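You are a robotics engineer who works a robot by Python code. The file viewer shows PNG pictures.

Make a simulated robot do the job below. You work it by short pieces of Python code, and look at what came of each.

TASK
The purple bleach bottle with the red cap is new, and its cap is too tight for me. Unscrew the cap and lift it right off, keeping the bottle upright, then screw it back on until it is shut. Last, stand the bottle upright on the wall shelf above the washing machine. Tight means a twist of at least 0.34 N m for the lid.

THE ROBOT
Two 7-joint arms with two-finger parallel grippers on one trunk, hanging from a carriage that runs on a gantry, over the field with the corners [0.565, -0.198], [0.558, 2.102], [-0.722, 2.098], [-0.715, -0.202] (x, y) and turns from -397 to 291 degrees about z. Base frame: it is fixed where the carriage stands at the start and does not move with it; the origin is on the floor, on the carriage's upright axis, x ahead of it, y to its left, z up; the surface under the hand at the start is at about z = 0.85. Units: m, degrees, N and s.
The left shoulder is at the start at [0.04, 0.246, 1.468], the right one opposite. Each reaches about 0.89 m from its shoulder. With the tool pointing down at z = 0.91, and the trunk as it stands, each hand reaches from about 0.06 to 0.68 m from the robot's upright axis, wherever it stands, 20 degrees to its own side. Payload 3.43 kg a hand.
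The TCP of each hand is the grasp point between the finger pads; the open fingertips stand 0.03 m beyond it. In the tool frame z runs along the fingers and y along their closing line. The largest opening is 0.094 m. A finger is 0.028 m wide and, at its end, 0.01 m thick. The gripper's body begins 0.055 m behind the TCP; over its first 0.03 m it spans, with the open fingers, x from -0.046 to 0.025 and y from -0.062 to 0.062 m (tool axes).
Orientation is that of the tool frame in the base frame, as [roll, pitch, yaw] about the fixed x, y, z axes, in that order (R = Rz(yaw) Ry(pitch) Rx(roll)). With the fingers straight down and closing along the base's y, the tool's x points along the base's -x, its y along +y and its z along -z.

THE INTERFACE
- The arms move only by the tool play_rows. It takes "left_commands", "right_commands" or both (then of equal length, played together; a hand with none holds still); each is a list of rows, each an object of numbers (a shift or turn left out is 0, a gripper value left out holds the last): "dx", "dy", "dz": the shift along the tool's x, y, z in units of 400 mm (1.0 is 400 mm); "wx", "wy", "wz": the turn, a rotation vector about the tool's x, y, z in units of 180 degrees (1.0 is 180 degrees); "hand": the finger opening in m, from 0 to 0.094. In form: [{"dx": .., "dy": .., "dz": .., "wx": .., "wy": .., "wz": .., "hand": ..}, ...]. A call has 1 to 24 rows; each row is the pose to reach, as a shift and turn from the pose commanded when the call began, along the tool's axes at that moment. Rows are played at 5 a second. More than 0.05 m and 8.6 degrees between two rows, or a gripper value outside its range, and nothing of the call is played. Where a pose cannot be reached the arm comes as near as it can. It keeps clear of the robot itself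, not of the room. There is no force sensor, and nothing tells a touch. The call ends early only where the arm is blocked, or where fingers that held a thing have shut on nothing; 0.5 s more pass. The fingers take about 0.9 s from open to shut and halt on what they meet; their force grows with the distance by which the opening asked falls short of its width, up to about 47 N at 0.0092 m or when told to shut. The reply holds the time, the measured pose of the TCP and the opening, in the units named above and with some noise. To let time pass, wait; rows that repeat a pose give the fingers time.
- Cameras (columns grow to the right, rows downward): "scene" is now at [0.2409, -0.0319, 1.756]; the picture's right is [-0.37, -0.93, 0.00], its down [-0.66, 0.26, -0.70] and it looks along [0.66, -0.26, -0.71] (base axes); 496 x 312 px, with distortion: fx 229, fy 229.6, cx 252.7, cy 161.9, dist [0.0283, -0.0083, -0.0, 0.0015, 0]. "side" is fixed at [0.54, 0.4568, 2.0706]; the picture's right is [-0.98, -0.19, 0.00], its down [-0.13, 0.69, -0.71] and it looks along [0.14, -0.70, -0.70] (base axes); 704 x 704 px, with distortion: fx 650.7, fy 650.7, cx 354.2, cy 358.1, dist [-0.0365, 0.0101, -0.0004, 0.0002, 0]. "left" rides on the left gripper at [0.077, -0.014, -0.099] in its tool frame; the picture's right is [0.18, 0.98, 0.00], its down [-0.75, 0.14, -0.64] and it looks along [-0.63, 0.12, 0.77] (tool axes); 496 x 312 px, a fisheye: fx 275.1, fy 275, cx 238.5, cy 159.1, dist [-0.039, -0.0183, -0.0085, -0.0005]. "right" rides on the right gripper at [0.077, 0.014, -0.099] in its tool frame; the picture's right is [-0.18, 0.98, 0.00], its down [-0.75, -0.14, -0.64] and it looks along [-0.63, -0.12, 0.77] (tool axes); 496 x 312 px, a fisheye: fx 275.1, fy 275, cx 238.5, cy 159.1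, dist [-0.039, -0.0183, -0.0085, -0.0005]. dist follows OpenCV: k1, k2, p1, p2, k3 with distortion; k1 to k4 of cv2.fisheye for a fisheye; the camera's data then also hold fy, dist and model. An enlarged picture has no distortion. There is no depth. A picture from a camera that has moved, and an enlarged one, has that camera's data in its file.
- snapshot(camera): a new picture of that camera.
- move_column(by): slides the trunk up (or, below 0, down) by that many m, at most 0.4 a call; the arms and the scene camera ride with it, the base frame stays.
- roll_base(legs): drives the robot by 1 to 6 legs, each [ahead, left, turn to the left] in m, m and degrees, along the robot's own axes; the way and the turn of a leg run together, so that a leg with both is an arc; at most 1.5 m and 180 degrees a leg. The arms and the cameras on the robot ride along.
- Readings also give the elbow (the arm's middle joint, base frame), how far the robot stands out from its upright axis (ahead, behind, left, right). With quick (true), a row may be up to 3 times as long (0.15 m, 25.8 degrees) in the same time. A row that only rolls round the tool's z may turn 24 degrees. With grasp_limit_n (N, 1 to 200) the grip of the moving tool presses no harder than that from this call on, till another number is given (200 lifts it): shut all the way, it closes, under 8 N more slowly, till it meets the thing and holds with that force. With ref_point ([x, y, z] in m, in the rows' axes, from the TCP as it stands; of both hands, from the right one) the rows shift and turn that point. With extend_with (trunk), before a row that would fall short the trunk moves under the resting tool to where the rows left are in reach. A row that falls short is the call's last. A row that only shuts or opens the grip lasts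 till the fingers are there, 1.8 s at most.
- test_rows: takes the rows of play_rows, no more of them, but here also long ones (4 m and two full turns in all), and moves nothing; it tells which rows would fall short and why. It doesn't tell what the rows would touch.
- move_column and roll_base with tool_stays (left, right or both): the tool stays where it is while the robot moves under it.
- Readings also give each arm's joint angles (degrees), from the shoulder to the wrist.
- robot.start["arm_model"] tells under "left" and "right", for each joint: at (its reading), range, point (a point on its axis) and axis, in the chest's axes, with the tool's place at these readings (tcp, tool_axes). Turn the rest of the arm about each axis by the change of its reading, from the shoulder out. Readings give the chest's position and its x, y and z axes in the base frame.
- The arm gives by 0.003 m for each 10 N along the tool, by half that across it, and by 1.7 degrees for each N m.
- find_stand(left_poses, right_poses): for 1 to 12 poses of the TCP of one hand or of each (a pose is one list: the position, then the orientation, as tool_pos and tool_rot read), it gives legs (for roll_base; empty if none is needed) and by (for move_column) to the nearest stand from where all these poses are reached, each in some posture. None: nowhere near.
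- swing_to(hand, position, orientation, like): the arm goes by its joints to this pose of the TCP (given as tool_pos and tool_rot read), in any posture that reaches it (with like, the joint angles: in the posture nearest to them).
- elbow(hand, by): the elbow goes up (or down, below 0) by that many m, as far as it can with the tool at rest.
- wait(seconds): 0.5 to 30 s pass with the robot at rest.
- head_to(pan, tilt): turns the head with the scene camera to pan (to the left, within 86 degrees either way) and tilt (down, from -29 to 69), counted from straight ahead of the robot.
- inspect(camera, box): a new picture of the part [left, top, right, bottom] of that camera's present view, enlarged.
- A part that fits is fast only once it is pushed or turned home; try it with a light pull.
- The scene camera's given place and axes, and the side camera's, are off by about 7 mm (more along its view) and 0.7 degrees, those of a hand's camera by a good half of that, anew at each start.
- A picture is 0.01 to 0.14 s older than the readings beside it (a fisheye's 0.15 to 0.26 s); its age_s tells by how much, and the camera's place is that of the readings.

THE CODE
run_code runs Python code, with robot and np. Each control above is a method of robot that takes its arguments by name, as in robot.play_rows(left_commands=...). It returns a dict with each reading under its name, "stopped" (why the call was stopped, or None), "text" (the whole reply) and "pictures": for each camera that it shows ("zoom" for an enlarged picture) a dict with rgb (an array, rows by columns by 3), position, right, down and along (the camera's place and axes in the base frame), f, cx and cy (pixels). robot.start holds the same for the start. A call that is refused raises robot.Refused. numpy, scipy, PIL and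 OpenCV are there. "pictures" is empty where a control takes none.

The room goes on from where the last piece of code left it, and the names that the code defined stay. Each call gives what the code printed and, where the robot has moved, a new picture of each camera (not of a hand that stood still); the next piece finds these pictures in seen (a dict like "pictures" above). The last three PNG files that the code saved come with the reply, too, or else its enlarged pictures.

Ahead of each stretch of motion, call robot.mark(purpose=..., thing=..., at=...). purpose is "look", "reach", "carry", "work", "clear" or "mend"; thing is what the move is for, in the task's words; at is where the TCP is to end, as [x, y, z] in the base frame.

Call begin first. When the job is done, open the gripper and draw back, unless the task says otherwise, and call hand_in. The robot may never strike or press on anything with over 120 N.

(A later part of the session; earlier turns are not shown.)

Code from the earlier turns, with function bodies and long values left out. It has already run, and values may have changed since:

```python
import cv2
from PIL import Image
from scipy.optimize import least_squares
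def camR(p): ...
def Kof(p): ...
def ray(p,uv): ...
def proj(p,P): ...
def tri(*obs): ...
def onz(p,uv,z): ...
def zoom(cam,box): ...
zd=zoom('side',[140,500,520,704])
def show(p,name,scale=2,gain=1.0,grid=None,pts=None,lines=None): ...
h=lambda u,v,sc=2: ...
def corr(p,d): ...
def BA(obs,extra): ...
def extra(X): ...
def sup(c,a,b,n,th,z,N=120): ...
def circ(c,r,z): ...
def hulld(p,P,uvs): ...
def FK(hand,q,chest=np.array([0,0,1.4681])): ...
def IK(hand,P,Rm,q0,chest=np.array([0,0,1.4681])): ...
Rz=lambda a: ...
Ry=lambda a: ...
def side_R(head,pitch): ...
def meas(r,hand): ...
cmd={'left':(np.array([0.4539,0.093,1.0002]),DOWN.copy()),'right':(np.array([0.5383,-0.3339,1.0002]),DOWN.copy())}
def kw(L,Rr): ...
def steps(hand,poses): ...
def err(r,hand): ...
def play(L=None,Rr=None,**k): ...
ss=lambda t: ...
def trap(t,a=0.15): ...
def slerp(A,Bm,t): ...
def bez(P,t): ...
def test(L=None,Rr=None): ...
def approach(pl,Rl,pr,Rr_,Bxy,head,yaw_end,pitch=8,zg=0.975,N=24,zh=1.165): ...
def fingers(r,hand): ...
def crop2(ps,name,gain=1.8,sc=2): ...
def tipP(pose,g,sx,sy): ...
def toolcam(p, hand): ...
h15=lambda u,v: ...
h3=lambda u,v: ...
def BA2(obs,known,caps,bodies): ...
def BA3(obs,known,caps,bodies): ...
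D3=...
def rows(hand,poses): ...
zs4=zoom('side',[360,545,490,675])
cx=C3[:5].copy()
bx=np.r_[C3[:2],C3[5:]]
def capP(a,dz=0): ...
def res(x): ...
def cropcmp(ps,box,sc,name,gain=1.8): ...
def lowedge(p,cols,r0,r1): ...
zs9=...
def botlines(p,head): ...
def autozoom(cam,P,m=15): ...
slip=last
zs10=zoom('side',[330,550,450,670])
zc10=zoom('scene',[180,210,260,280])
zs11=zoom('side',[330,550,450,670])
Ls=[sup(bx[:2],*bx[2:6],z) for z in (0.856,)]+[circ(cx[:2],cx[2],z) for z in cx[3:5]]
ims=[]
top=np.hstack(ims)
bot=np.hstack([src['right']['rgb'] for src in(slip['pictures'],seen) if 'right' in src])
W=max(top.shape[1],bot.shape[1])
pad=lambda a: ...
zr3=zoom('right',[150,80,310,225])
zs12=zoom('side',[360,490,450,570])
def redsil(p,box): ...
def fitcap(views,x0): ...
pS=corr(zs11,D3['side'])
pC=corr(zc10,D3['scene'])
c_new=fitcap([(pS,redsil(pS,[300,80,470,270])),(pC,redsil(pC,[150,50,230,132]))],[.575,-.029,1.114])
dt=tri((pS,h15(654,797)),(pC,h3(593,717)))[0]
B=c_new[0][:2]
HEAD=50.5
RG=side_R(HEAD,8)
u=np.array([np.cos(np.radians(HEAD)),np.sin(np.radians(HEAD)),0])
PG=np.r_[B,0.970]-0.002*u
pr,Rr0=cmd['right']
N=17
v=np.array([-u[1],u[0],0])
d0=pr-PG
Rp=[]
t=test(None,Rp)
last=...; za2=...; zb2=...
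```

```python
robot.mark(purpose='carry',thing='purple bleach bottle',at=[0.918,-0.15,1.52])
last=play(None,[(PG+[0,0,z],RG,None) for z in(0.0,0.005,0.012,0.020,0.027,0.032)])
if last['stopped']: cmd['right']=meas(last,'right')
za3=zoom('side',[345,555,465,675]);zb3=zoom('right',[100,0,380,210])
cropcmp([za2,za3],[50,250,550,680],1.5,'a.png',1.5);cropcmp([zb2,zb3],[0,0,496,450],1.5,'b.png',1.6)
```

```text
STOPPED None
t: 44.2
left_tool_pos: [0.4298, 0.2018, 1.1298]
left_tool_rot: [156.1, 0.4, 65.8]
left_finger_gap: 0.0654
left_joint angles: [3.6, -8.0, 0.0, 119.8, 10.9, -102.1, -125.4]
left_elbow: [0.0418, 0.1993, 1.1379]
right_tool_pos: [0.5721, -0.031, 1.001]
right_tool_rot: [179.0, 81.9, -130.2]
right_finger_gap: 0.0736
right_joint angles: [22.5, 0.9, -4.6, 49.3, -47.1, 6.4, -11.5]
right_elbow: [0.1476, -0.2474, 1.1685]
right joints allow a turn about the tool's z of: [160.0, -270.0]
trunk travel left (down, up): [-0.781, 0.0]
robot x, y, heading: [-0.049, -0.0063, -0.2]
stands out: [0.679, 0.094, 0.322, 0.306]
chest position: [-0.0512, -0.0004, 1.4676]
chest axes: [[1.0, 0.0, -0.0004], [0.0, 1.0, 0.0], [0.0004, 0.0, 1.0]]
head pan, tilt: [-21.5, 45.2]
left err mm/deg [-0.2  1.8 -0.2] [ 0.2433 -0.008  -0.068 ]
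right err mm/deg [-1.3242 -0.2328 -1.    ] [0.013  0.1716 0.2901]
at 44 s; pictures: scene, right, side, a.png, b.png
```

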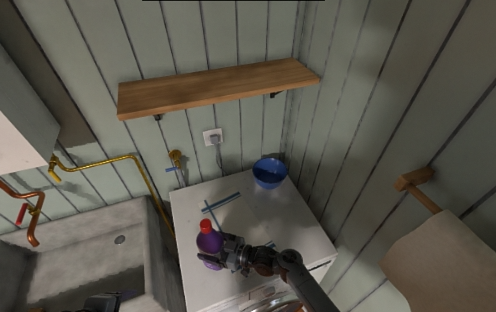

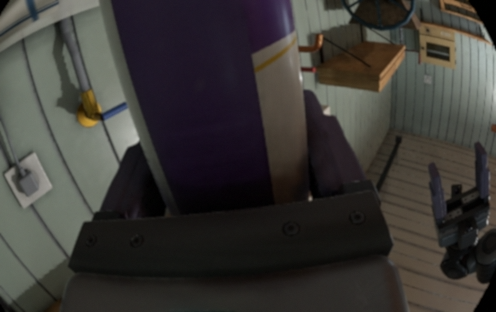

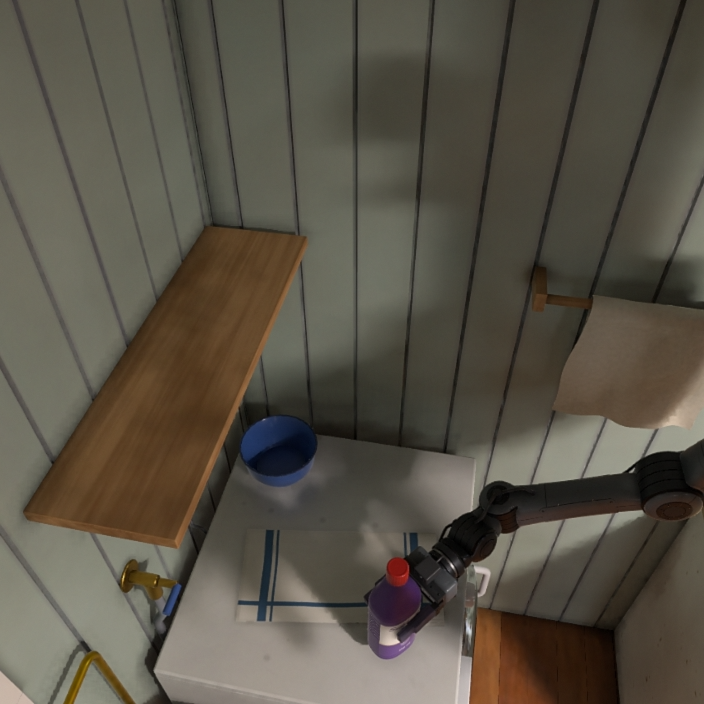

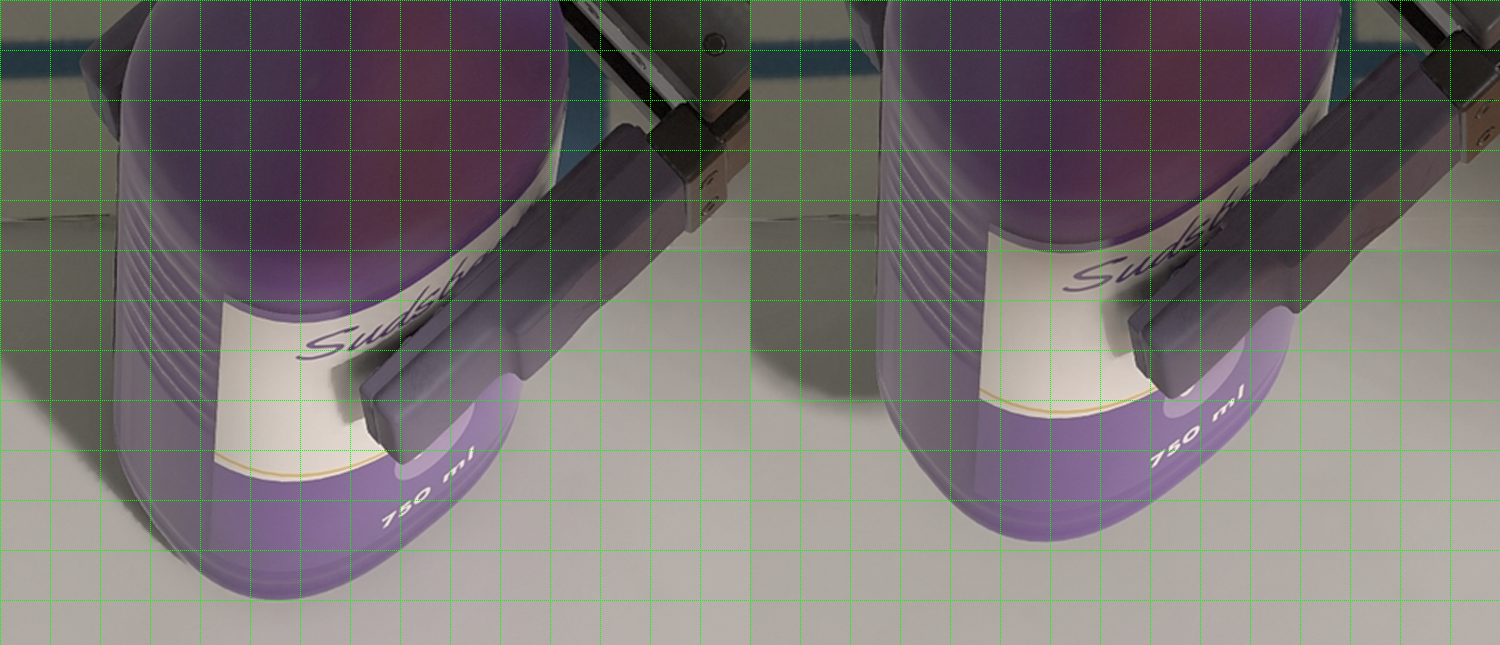

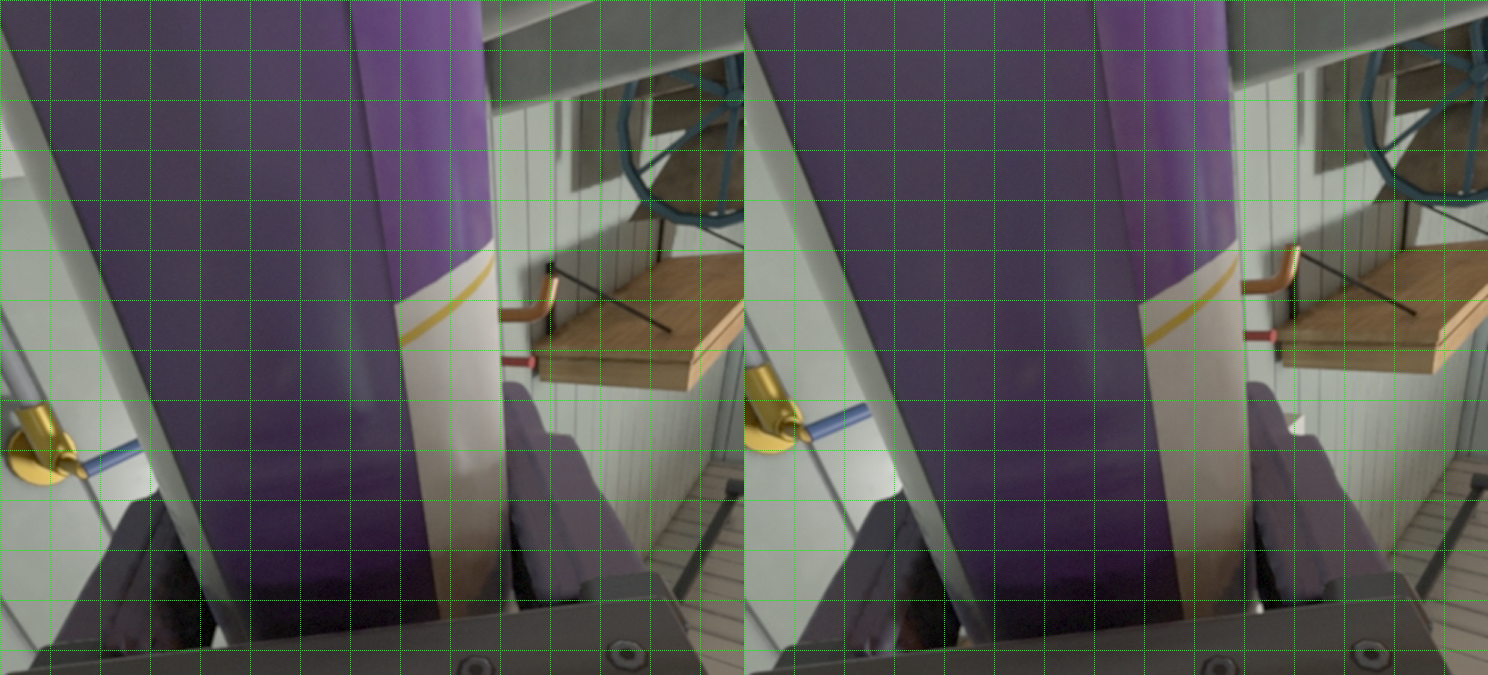

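```python
pr=cmd['right'][0];H2=12;E=np.array([0.69,-0.165,1.556]);N=24
Rp=[(bez([pr,pr+[0,0,0.19],[0.63,-0.15,1.45],E],trap(i/N,.2)),side_R(HEAD+(H2-HEAD)*ss((i/N-0.05)/0.95),8),None) for i in range(1,N+1)]
t=test(None,Rp);print(t,steps('right',Rp))
if t.startswith('every'):
    last=play(None,Rp)
    if last['stopped']: cmd['right']=meas(last,'right')
    p,Rm=meas(last,'right')
    def botlines(p,head):
        c=p[:2]+0.002*np.array([np.cos(np.radians(head)),np.sin(np.radians(head))]);dz=p[2]-0.970
        return [sup(c,*bx[2:5],np.radians(head),0.856+dz),circ(c,cx[2],cx[3]+dz),circ(c,cx[2],cx[4]+dz)]
    BLn=botlines(p,H2);zb4=zoom('right',[100,0,380,210])
    show(autozoom('side',np.vstack(BLn)),'a.png',1,1.6,lines=BLn);show(autozoom('scene',np.vstack(BLn)),'b.png',2,1.6,lines=BLn);cropcmp([zb2,zb4],[0,0,496,450],1.5,'c.png',1.6)
```

```text
every row is in reach (np.float64(0.03447274472307424), np.float64(2.53107568860594))
STOPPED None
t: 49.3
left_tool_pos: [0.4297, 0.2018, 1.1297]
left_tool_rot: [156.1, 0.4, 65.8]
left_finger_gap: 0.0654
left_joint angles: [3.6, -8.0, 0.0, 119.8, 10.9, -102.0, -125.4]
left_elbow: [0.0421, 0.2014, 1.1353]
right_tool_pos: [0.6902, -0.1655, 1.5551]
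right_tool_rot: [-179.8, 81.8, -167.8]
right_finger_gap: 0.0736
right_joint angles: [56.1, 1.5, -2.2, 91.1, -27.2, -62.3, 25.4]
right_elbow: [0.29, -0.2504, 1.3049]
right joints allow a turn about the tool's z of: [200.0, -310.0]
trunk travel left (down, up): [-0.781, 0.0]
robot x, y, heading: [-0.049, -0.0063, -0.2]
stands out: [0.78, 0.094, 0.322, 0.307]
chest position: [-0.0513, -0.0003, 1.4676]
chest axes: [[1.0, 0.0, -0.0005], [0.0, 1.0, 0.0001], [0.0005, -0.0001, 1.0]]
head pan, tilt: [-21.5, 45.2]
left err mm/deg [-0.3  1.8 -0.3] [ 0.2433 -0.008  -0.068 ]
right err mm/deg [ 0.2 -0.5 -0.9] [-0.0695  0.1896  0.002 ]
at 49 s; pictures: scene, right, side, a.png, b.png, c.png
```

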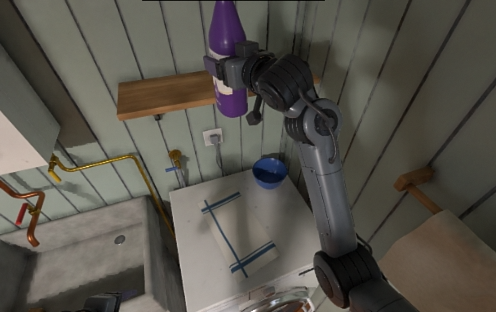

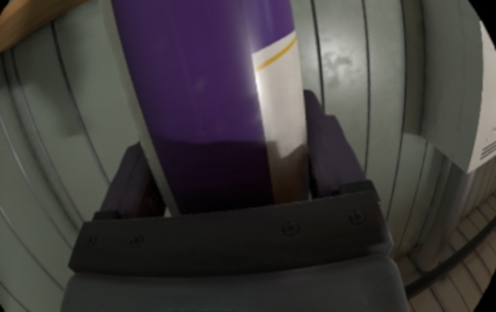

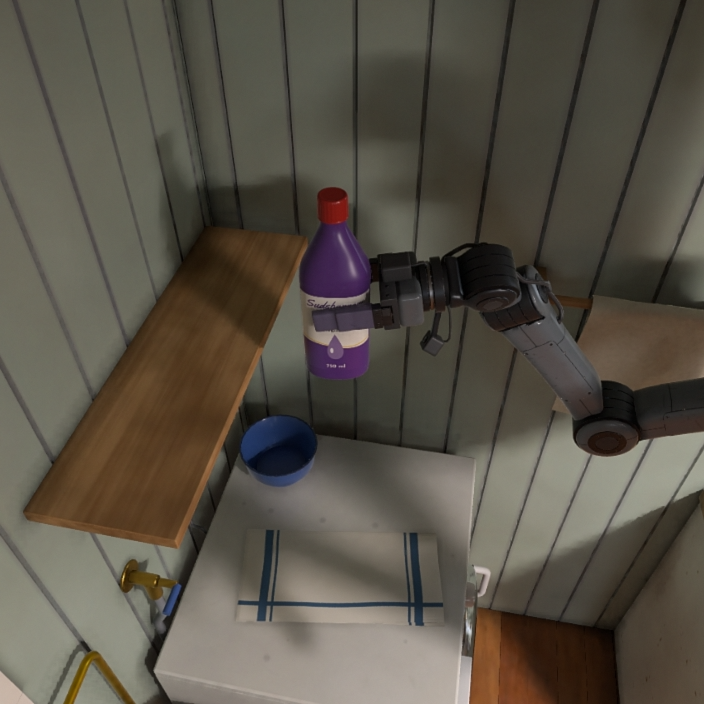

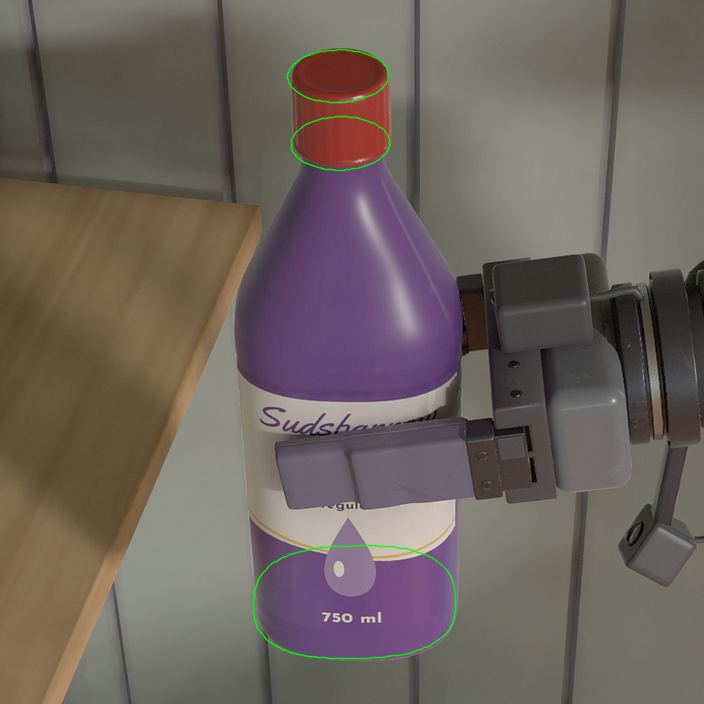

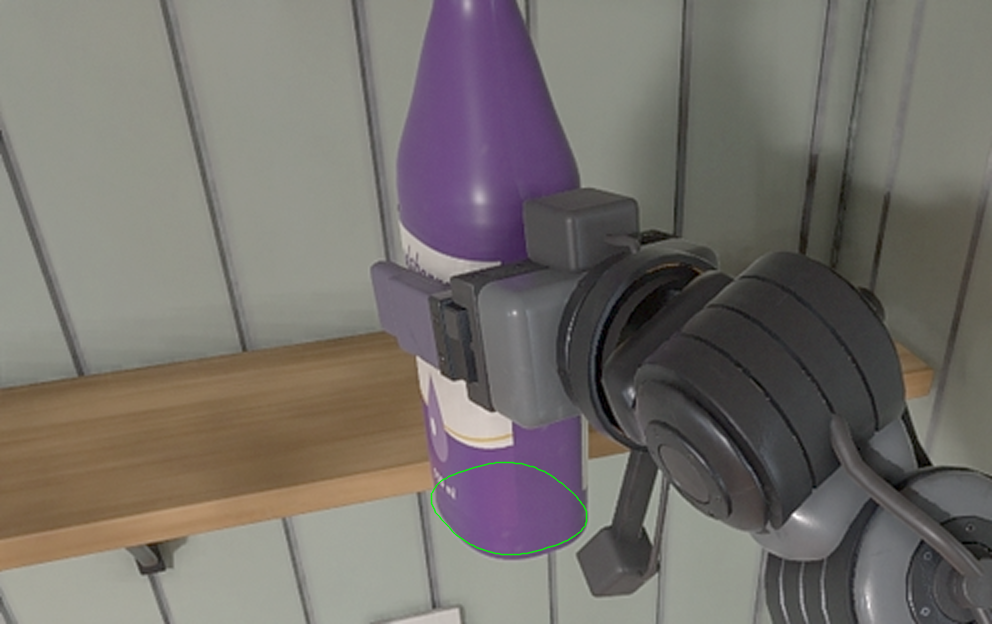

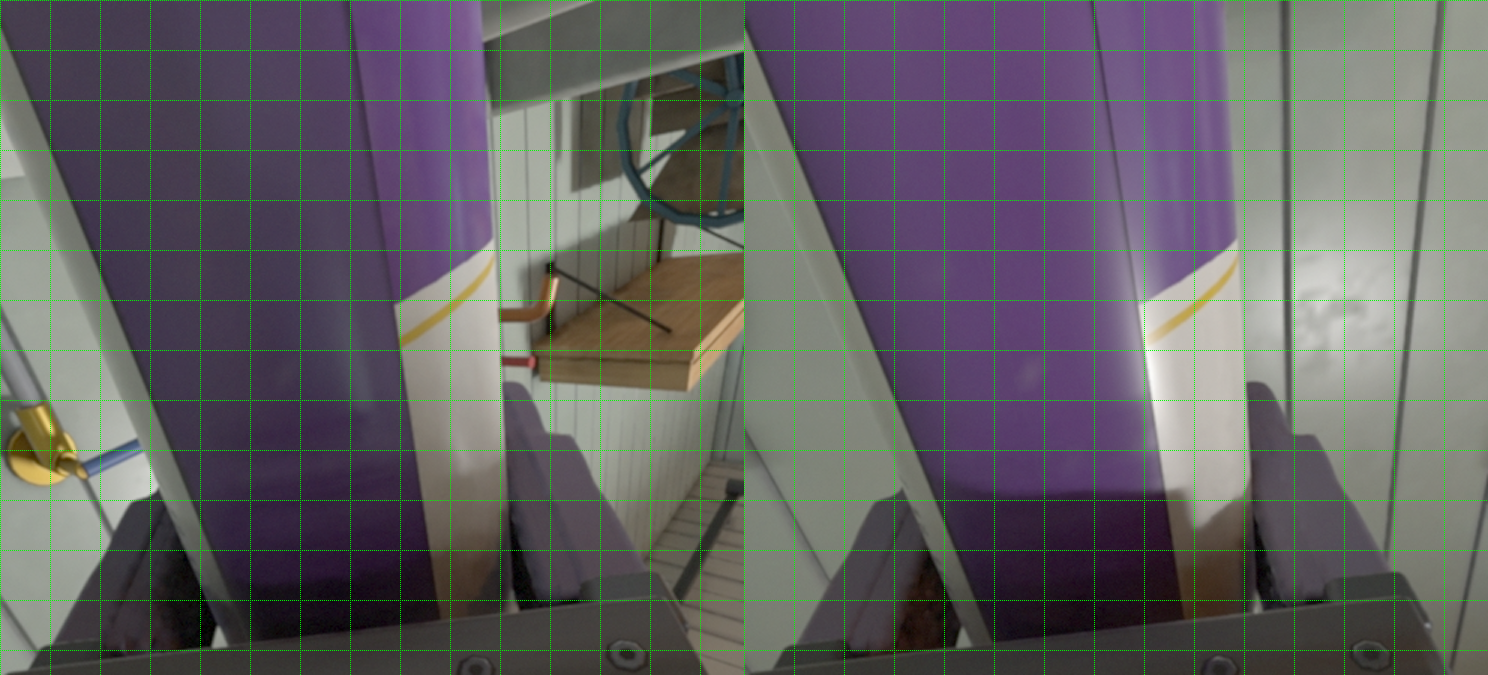

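```python
c0=np.array(last['chest position'])
robot.mark(purpose='carry',thing='purple bleach bottle',at=[0.916,-0.16,1.519])
r=robot.roll_base(legs=[[0.16,0,0]]);print(r['stopped'],r['text'])
sh=np.array(r['chest position'])-c0;sh[2]=0
for hd in cmd: cmd[hd]=(cmd[hd][0]+sh,cmd[hd][1])
last=r;e=err(r,'right');print(sh,e)
if r['stopped'] is None and r['right_finger_gap']>0.07 and np.abs(e[0]).max()<5:
    pr,Rr0=cmd['right'];E=np.array([0.916,-0.16,1.524])
    Rp=[(bez([pr,[0.90,-0.161,pr[2]],[0.916,-0.16,1.55],E],trap(i/9,.3)),Rr0,None) for i in range(1,10)]+[(E-[0,0,d],Rr0,None) for d in(0.002,0.004,0.0055)]
    last=play(None,Rp)
    p,Rm=meas(last,'right');BLn=botlines(p,H2);zb5=zoom('right',[100,0,380,210])
    show(autozoom('side',np.vstack(BLn),25),'a.png',1.3,1.6);cropcmp([zb2,zb5],[0,0,496,450],1.5,'c.png',1.6)
```

```text
None t: 50.9
left_tool_pos: [0.5888, 0.201, 1.1295]
left_tool_rot: [156.1, 0.4, 65.7]
left_finger_gap: 0.0654
left_joint angles: [3.6, -8.0, 0.0, 119.8, 10.9, -102.1, -125.4]
left_elbow: [0.201, 0.1975, 1.1357]
right_tool_pos: [0.8483, -0.1662, 1.5554]
right_tool_rot: [-179.8, 81.7, -167.9]
right_finger_gap: 0.0736
right_joint angles: [56.1, 1.5, -2.2, 91.1, -27.2, -62.3, 25.4]
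right_elbow: [0.4502, -0.2528, 1.3037]
trunk travel left (down, up): [-0.781, 0.0]
robot x, y, heading: [0.1124, -0.004, -0.1]
stands out: [0.78, 0.094, 0.322, 0.307]
chest position: [0.1097, 0.0005, 1.4695]
chest axes: [[1.0, -0.0019, -0.0004], [0.0019, 1.0, 0.0001], [0.0004, -0.0001, 1.0]]
head pan, tilt: [-21.5, 45.2]
[0.161  0.0008 0.    ] (array([-2.7, -2. , -0.6]), array([-0.0904,  0.2875, -0.098 ]))
STOPPED None
t: 53.6
left_tool_pos: [0.5889, 0.2016, 1.1308]
left_tool_rot: [156.1, 0.4, 65.7]
left_finger_gap: 0.0654
left_joint angles: [3.6, -8.0, 0.0, 119.8, 10.9, -102.0, -125.4]
left_elbow: [0.1998, 0.1976, 1.1362]
right_tool_pos: [0.9148, -0.1629, 1.5191]
right_tool_rot: [179.0, 82.0, -169.0]
right_finger_gap: 0.0736
right_joint angles: [59.2, 3.5, -7.4, 76.0, -19.1, -49.8, 21.5]
right_elbow: [0.4557, -0.2617, 1.3205]
right joints allow a turn about the tool's z of: [200.0, -310.0]
trunk travel left (down, up): [-0.781, 0.0]
robot x, y, heading: [0.1129, -0.004, -0.1]
stands out: [0.845, 0.094, 0.322, 0.319]
chest position: [0.1092, -0.0003, 1.4679]
chest axes: [[1.0, -0.0018, -0.0001], [0.0018, 1.0, 0.0001], [0.0001, -0.0001, 1.0]]
head pan, tilt: [-21.5, 45.2]
left err mm/deg [-2.1  0.8  0.8] [ 0.2433 -0.0082 -0.168 ]
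right err mm/deg [-1.2 -2.9  0.6] [ 0.1364  0.0277 -0.0097]
at 54 s; pictures: scene, right, left, side, a.png, c.png
```

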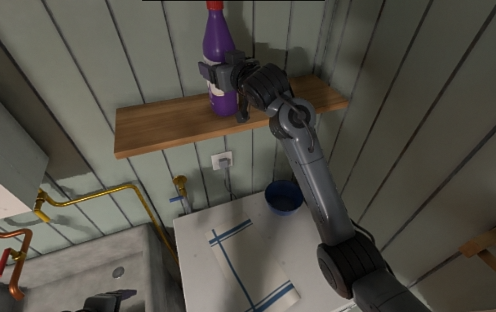

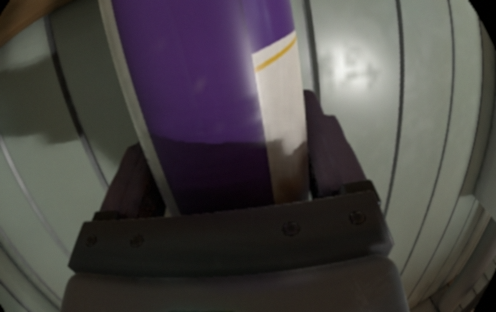

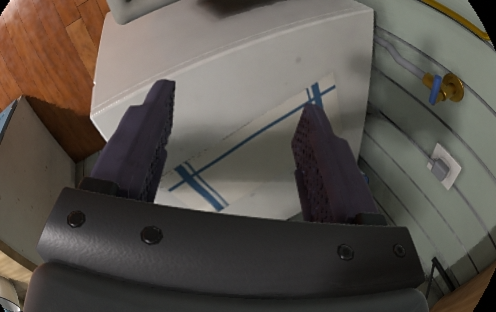

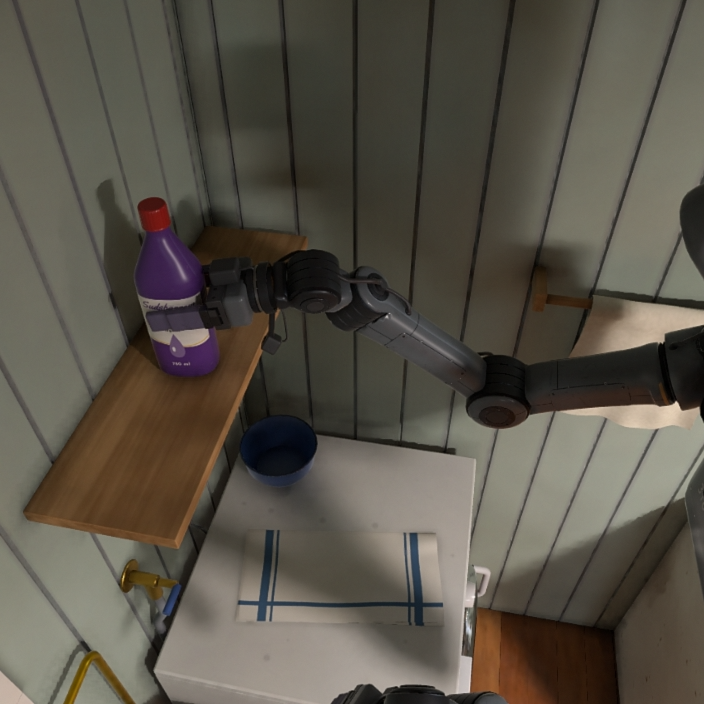

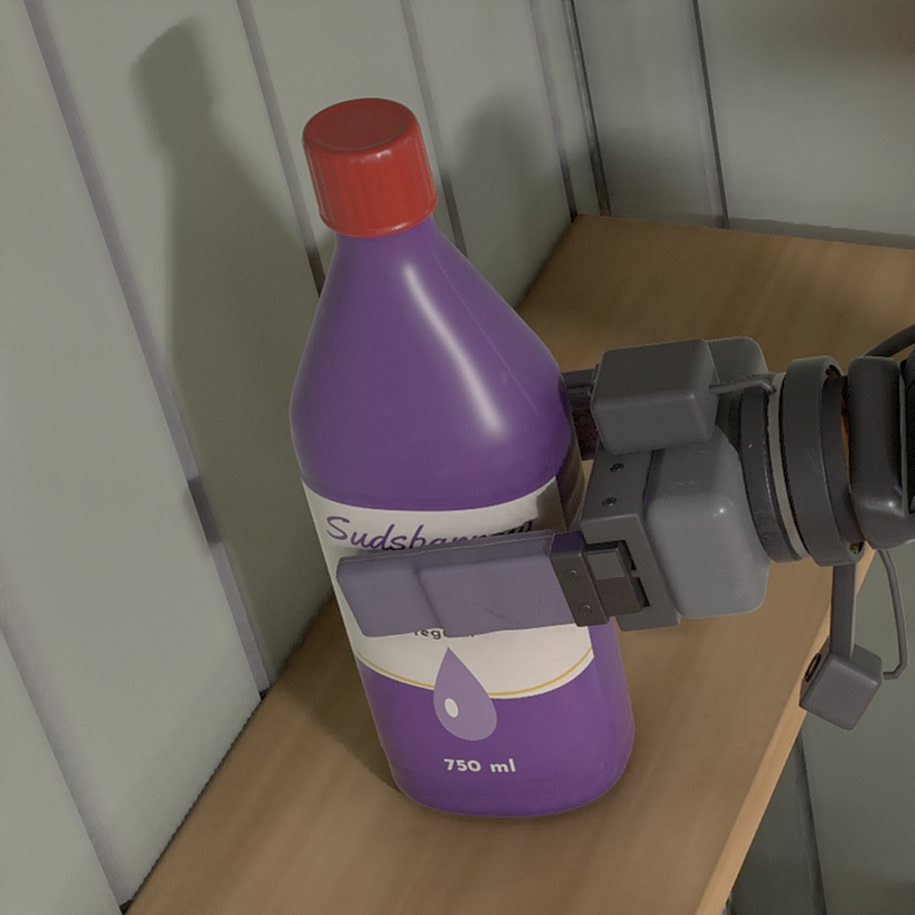

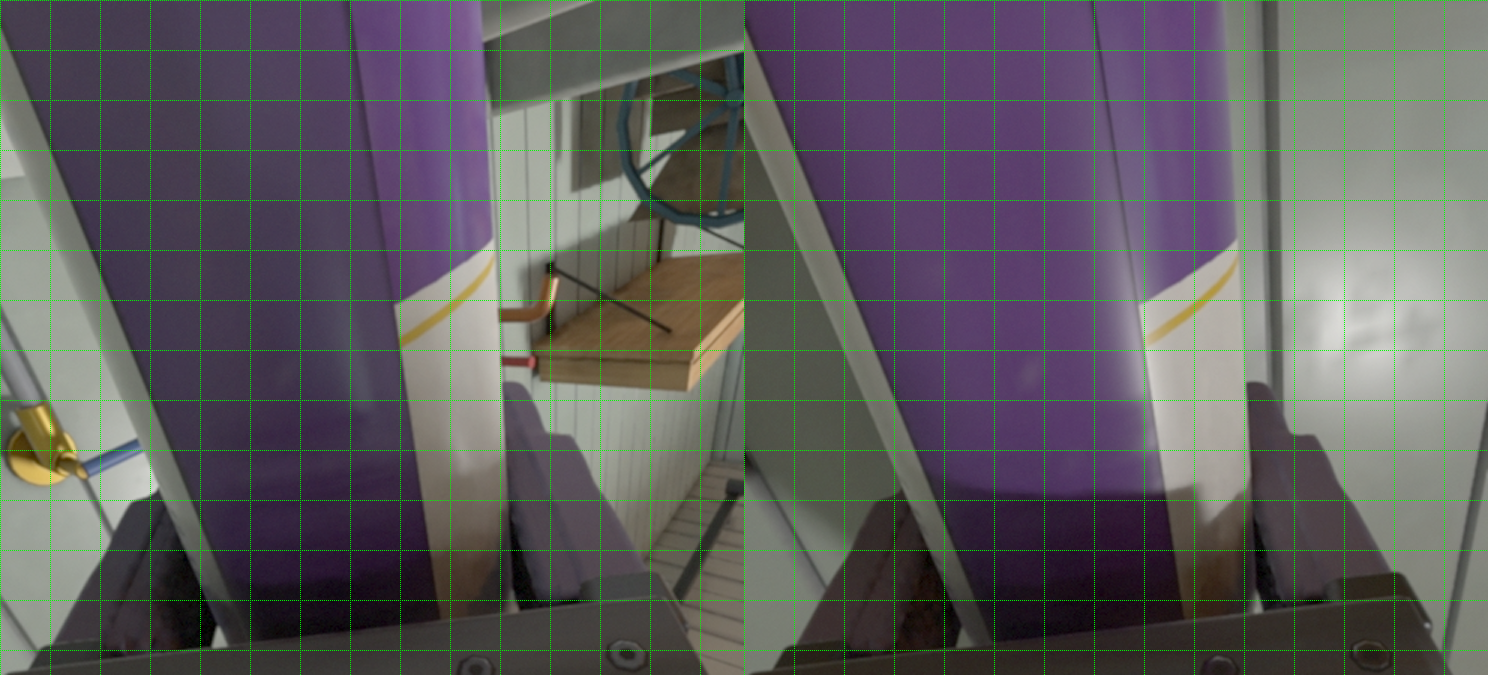

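```python
pr,Rr0=cmd['right'];u2=np.array([np.cos(np.radians(H2)),np.sin(np.radians(H2)),0])
Rp=[(pr,Rr0,0.094)]+[(pr-0.2*u2*trap(i/9,.3)+[0,0,0.005*i/9],Rr0,0.094) for i in range(1,10)]
t=test(None,Rp);print(t)
if t.startswith('every'):
    robot.mark(purpose='clear',thing='purple bleach bottle',at=[float(x) for x in Rp[-1][0]])
    last=play(None,Rp)
    show(autozoom('side',np.vstack(BLn),30),'a.png',1.3,1.5,lines=BLn);show(autozoom('scene',np.vstack(BLn),20),'b.png',2,1.5,lines=BLn)
    zd2=zoom('side',[140,500,520,704]);crop2([zd,zd2],'c.png',1.4,1)
```

```text
every row is in reach
STOPPED None
t: 56.5
left_tool_pos: [0.5889, 0.2015, 1.1308]
left_tool_rot: [156.1, 0.4, 65.7]
left_finger_gap: 0.0654
left_joint angles: [3.7, -8.0, -0.1, 119.9, 10.9, -102.2, -125.3]
left_elbow: [0.2032, 0.2017, 1.1364]
right_tool_pos: [0.7166, -0.2044, 1.5235]
right_tool_rot: [179.5, 82.1, -168.7]
right_finger_gap: 0.0939
right_joint angles: [47.5, -21.3, 26.2, 119.1, -65.7, -80.2, 30.1]
right_elbow: [0.4063, -0.1385, 1.269]
right joints allow a turn about the tool's z of: [0.0, -280.0]
trunk travel left (down, up): [-0.781, 0.0]
robot x, y, heading: [0.1129, -0.0041, -0.1]
stands out: [0.65, 0.094, 0.322, 0.341]
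chest position: [0.1107, -0.0004, 1.4668]
chest axes: [[1.0, -0.0019, 0.0], [0.0019, 1.0, 0.0], [0.0, 0.0, 1.0]]
head pan, tilt: [-21.5, 45.2]
left err mm/deg [-2.1  0.7  0.8] [ 0.2433 -0.0082 -0.168 ]
right err mm/deg [-3.7705 -2.8177  0.    ] [ 0.0879 -0.084  -0.2048]
at 56 s; pictures: scene, right, side, a.png, b.png, c.png
```

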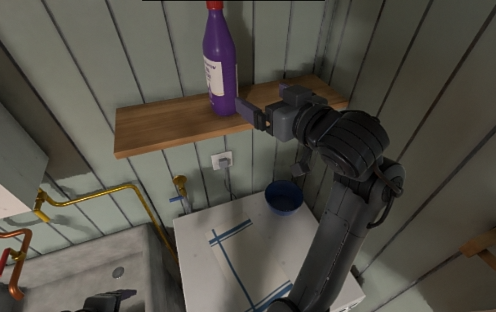

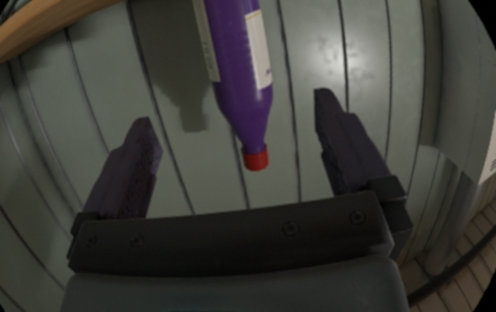

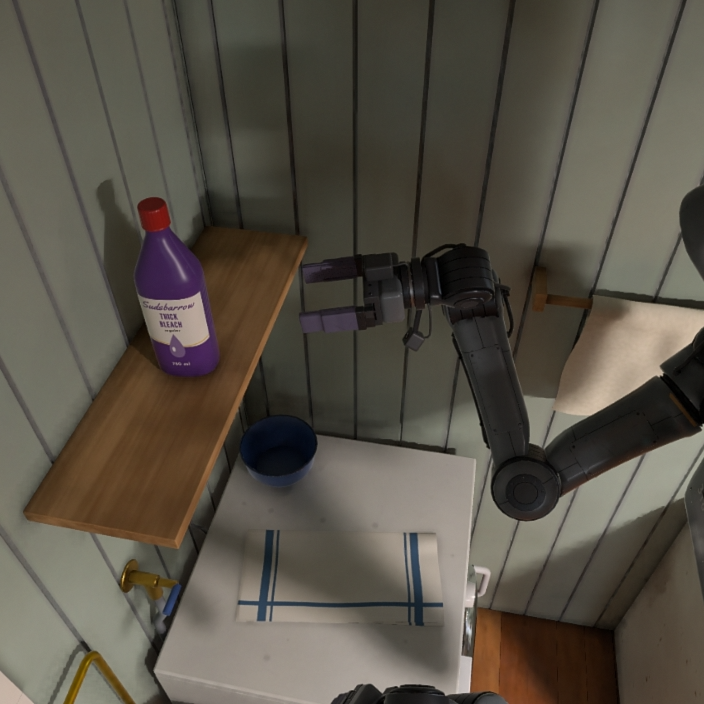

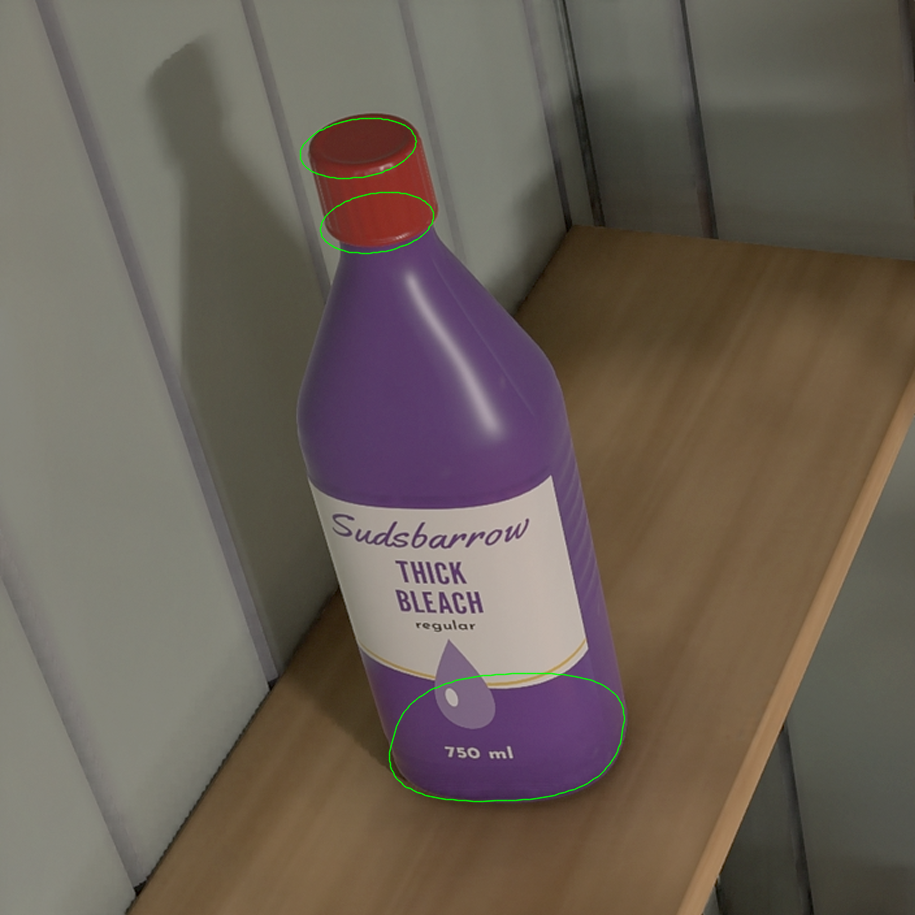

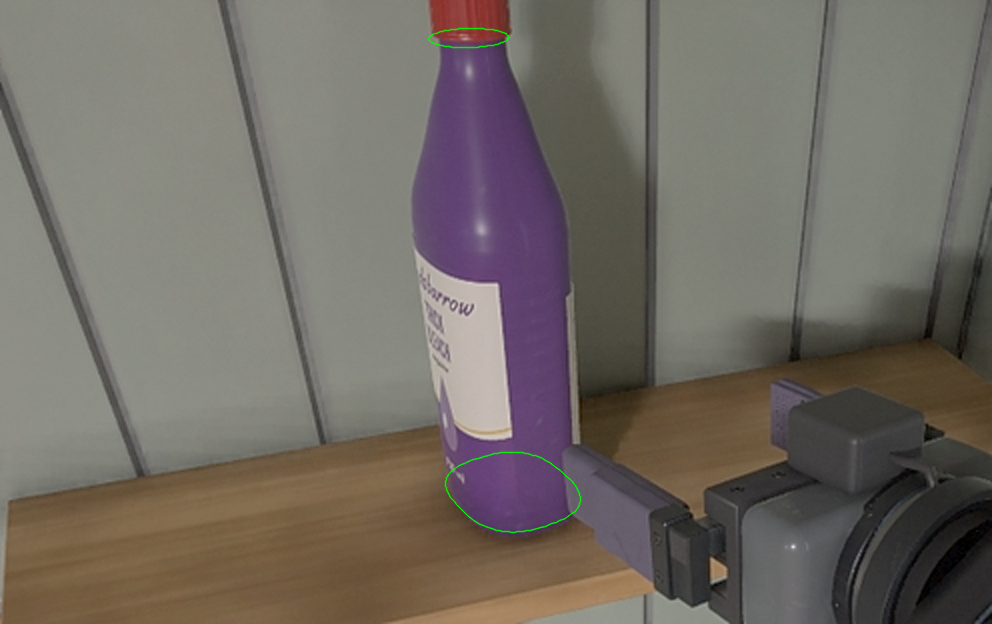

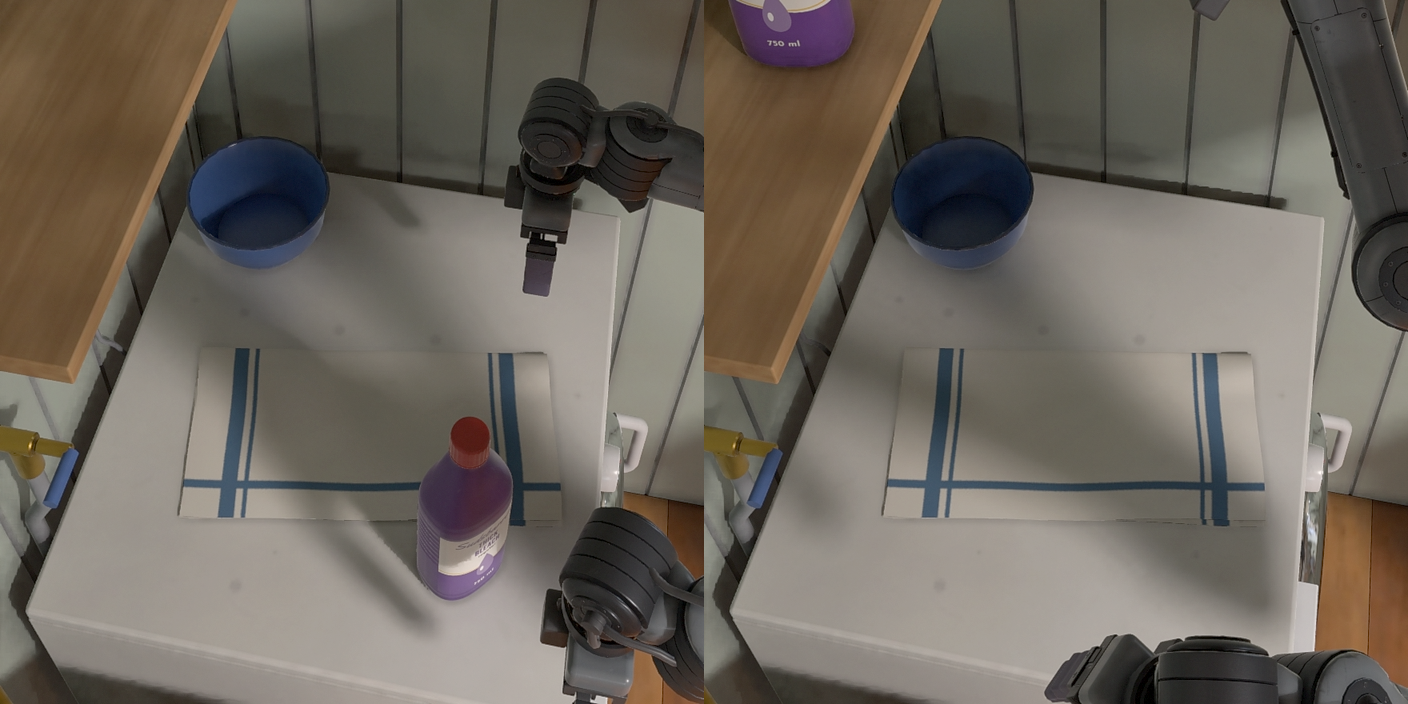

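Request:
hand_in()

```text
Handed in.
```

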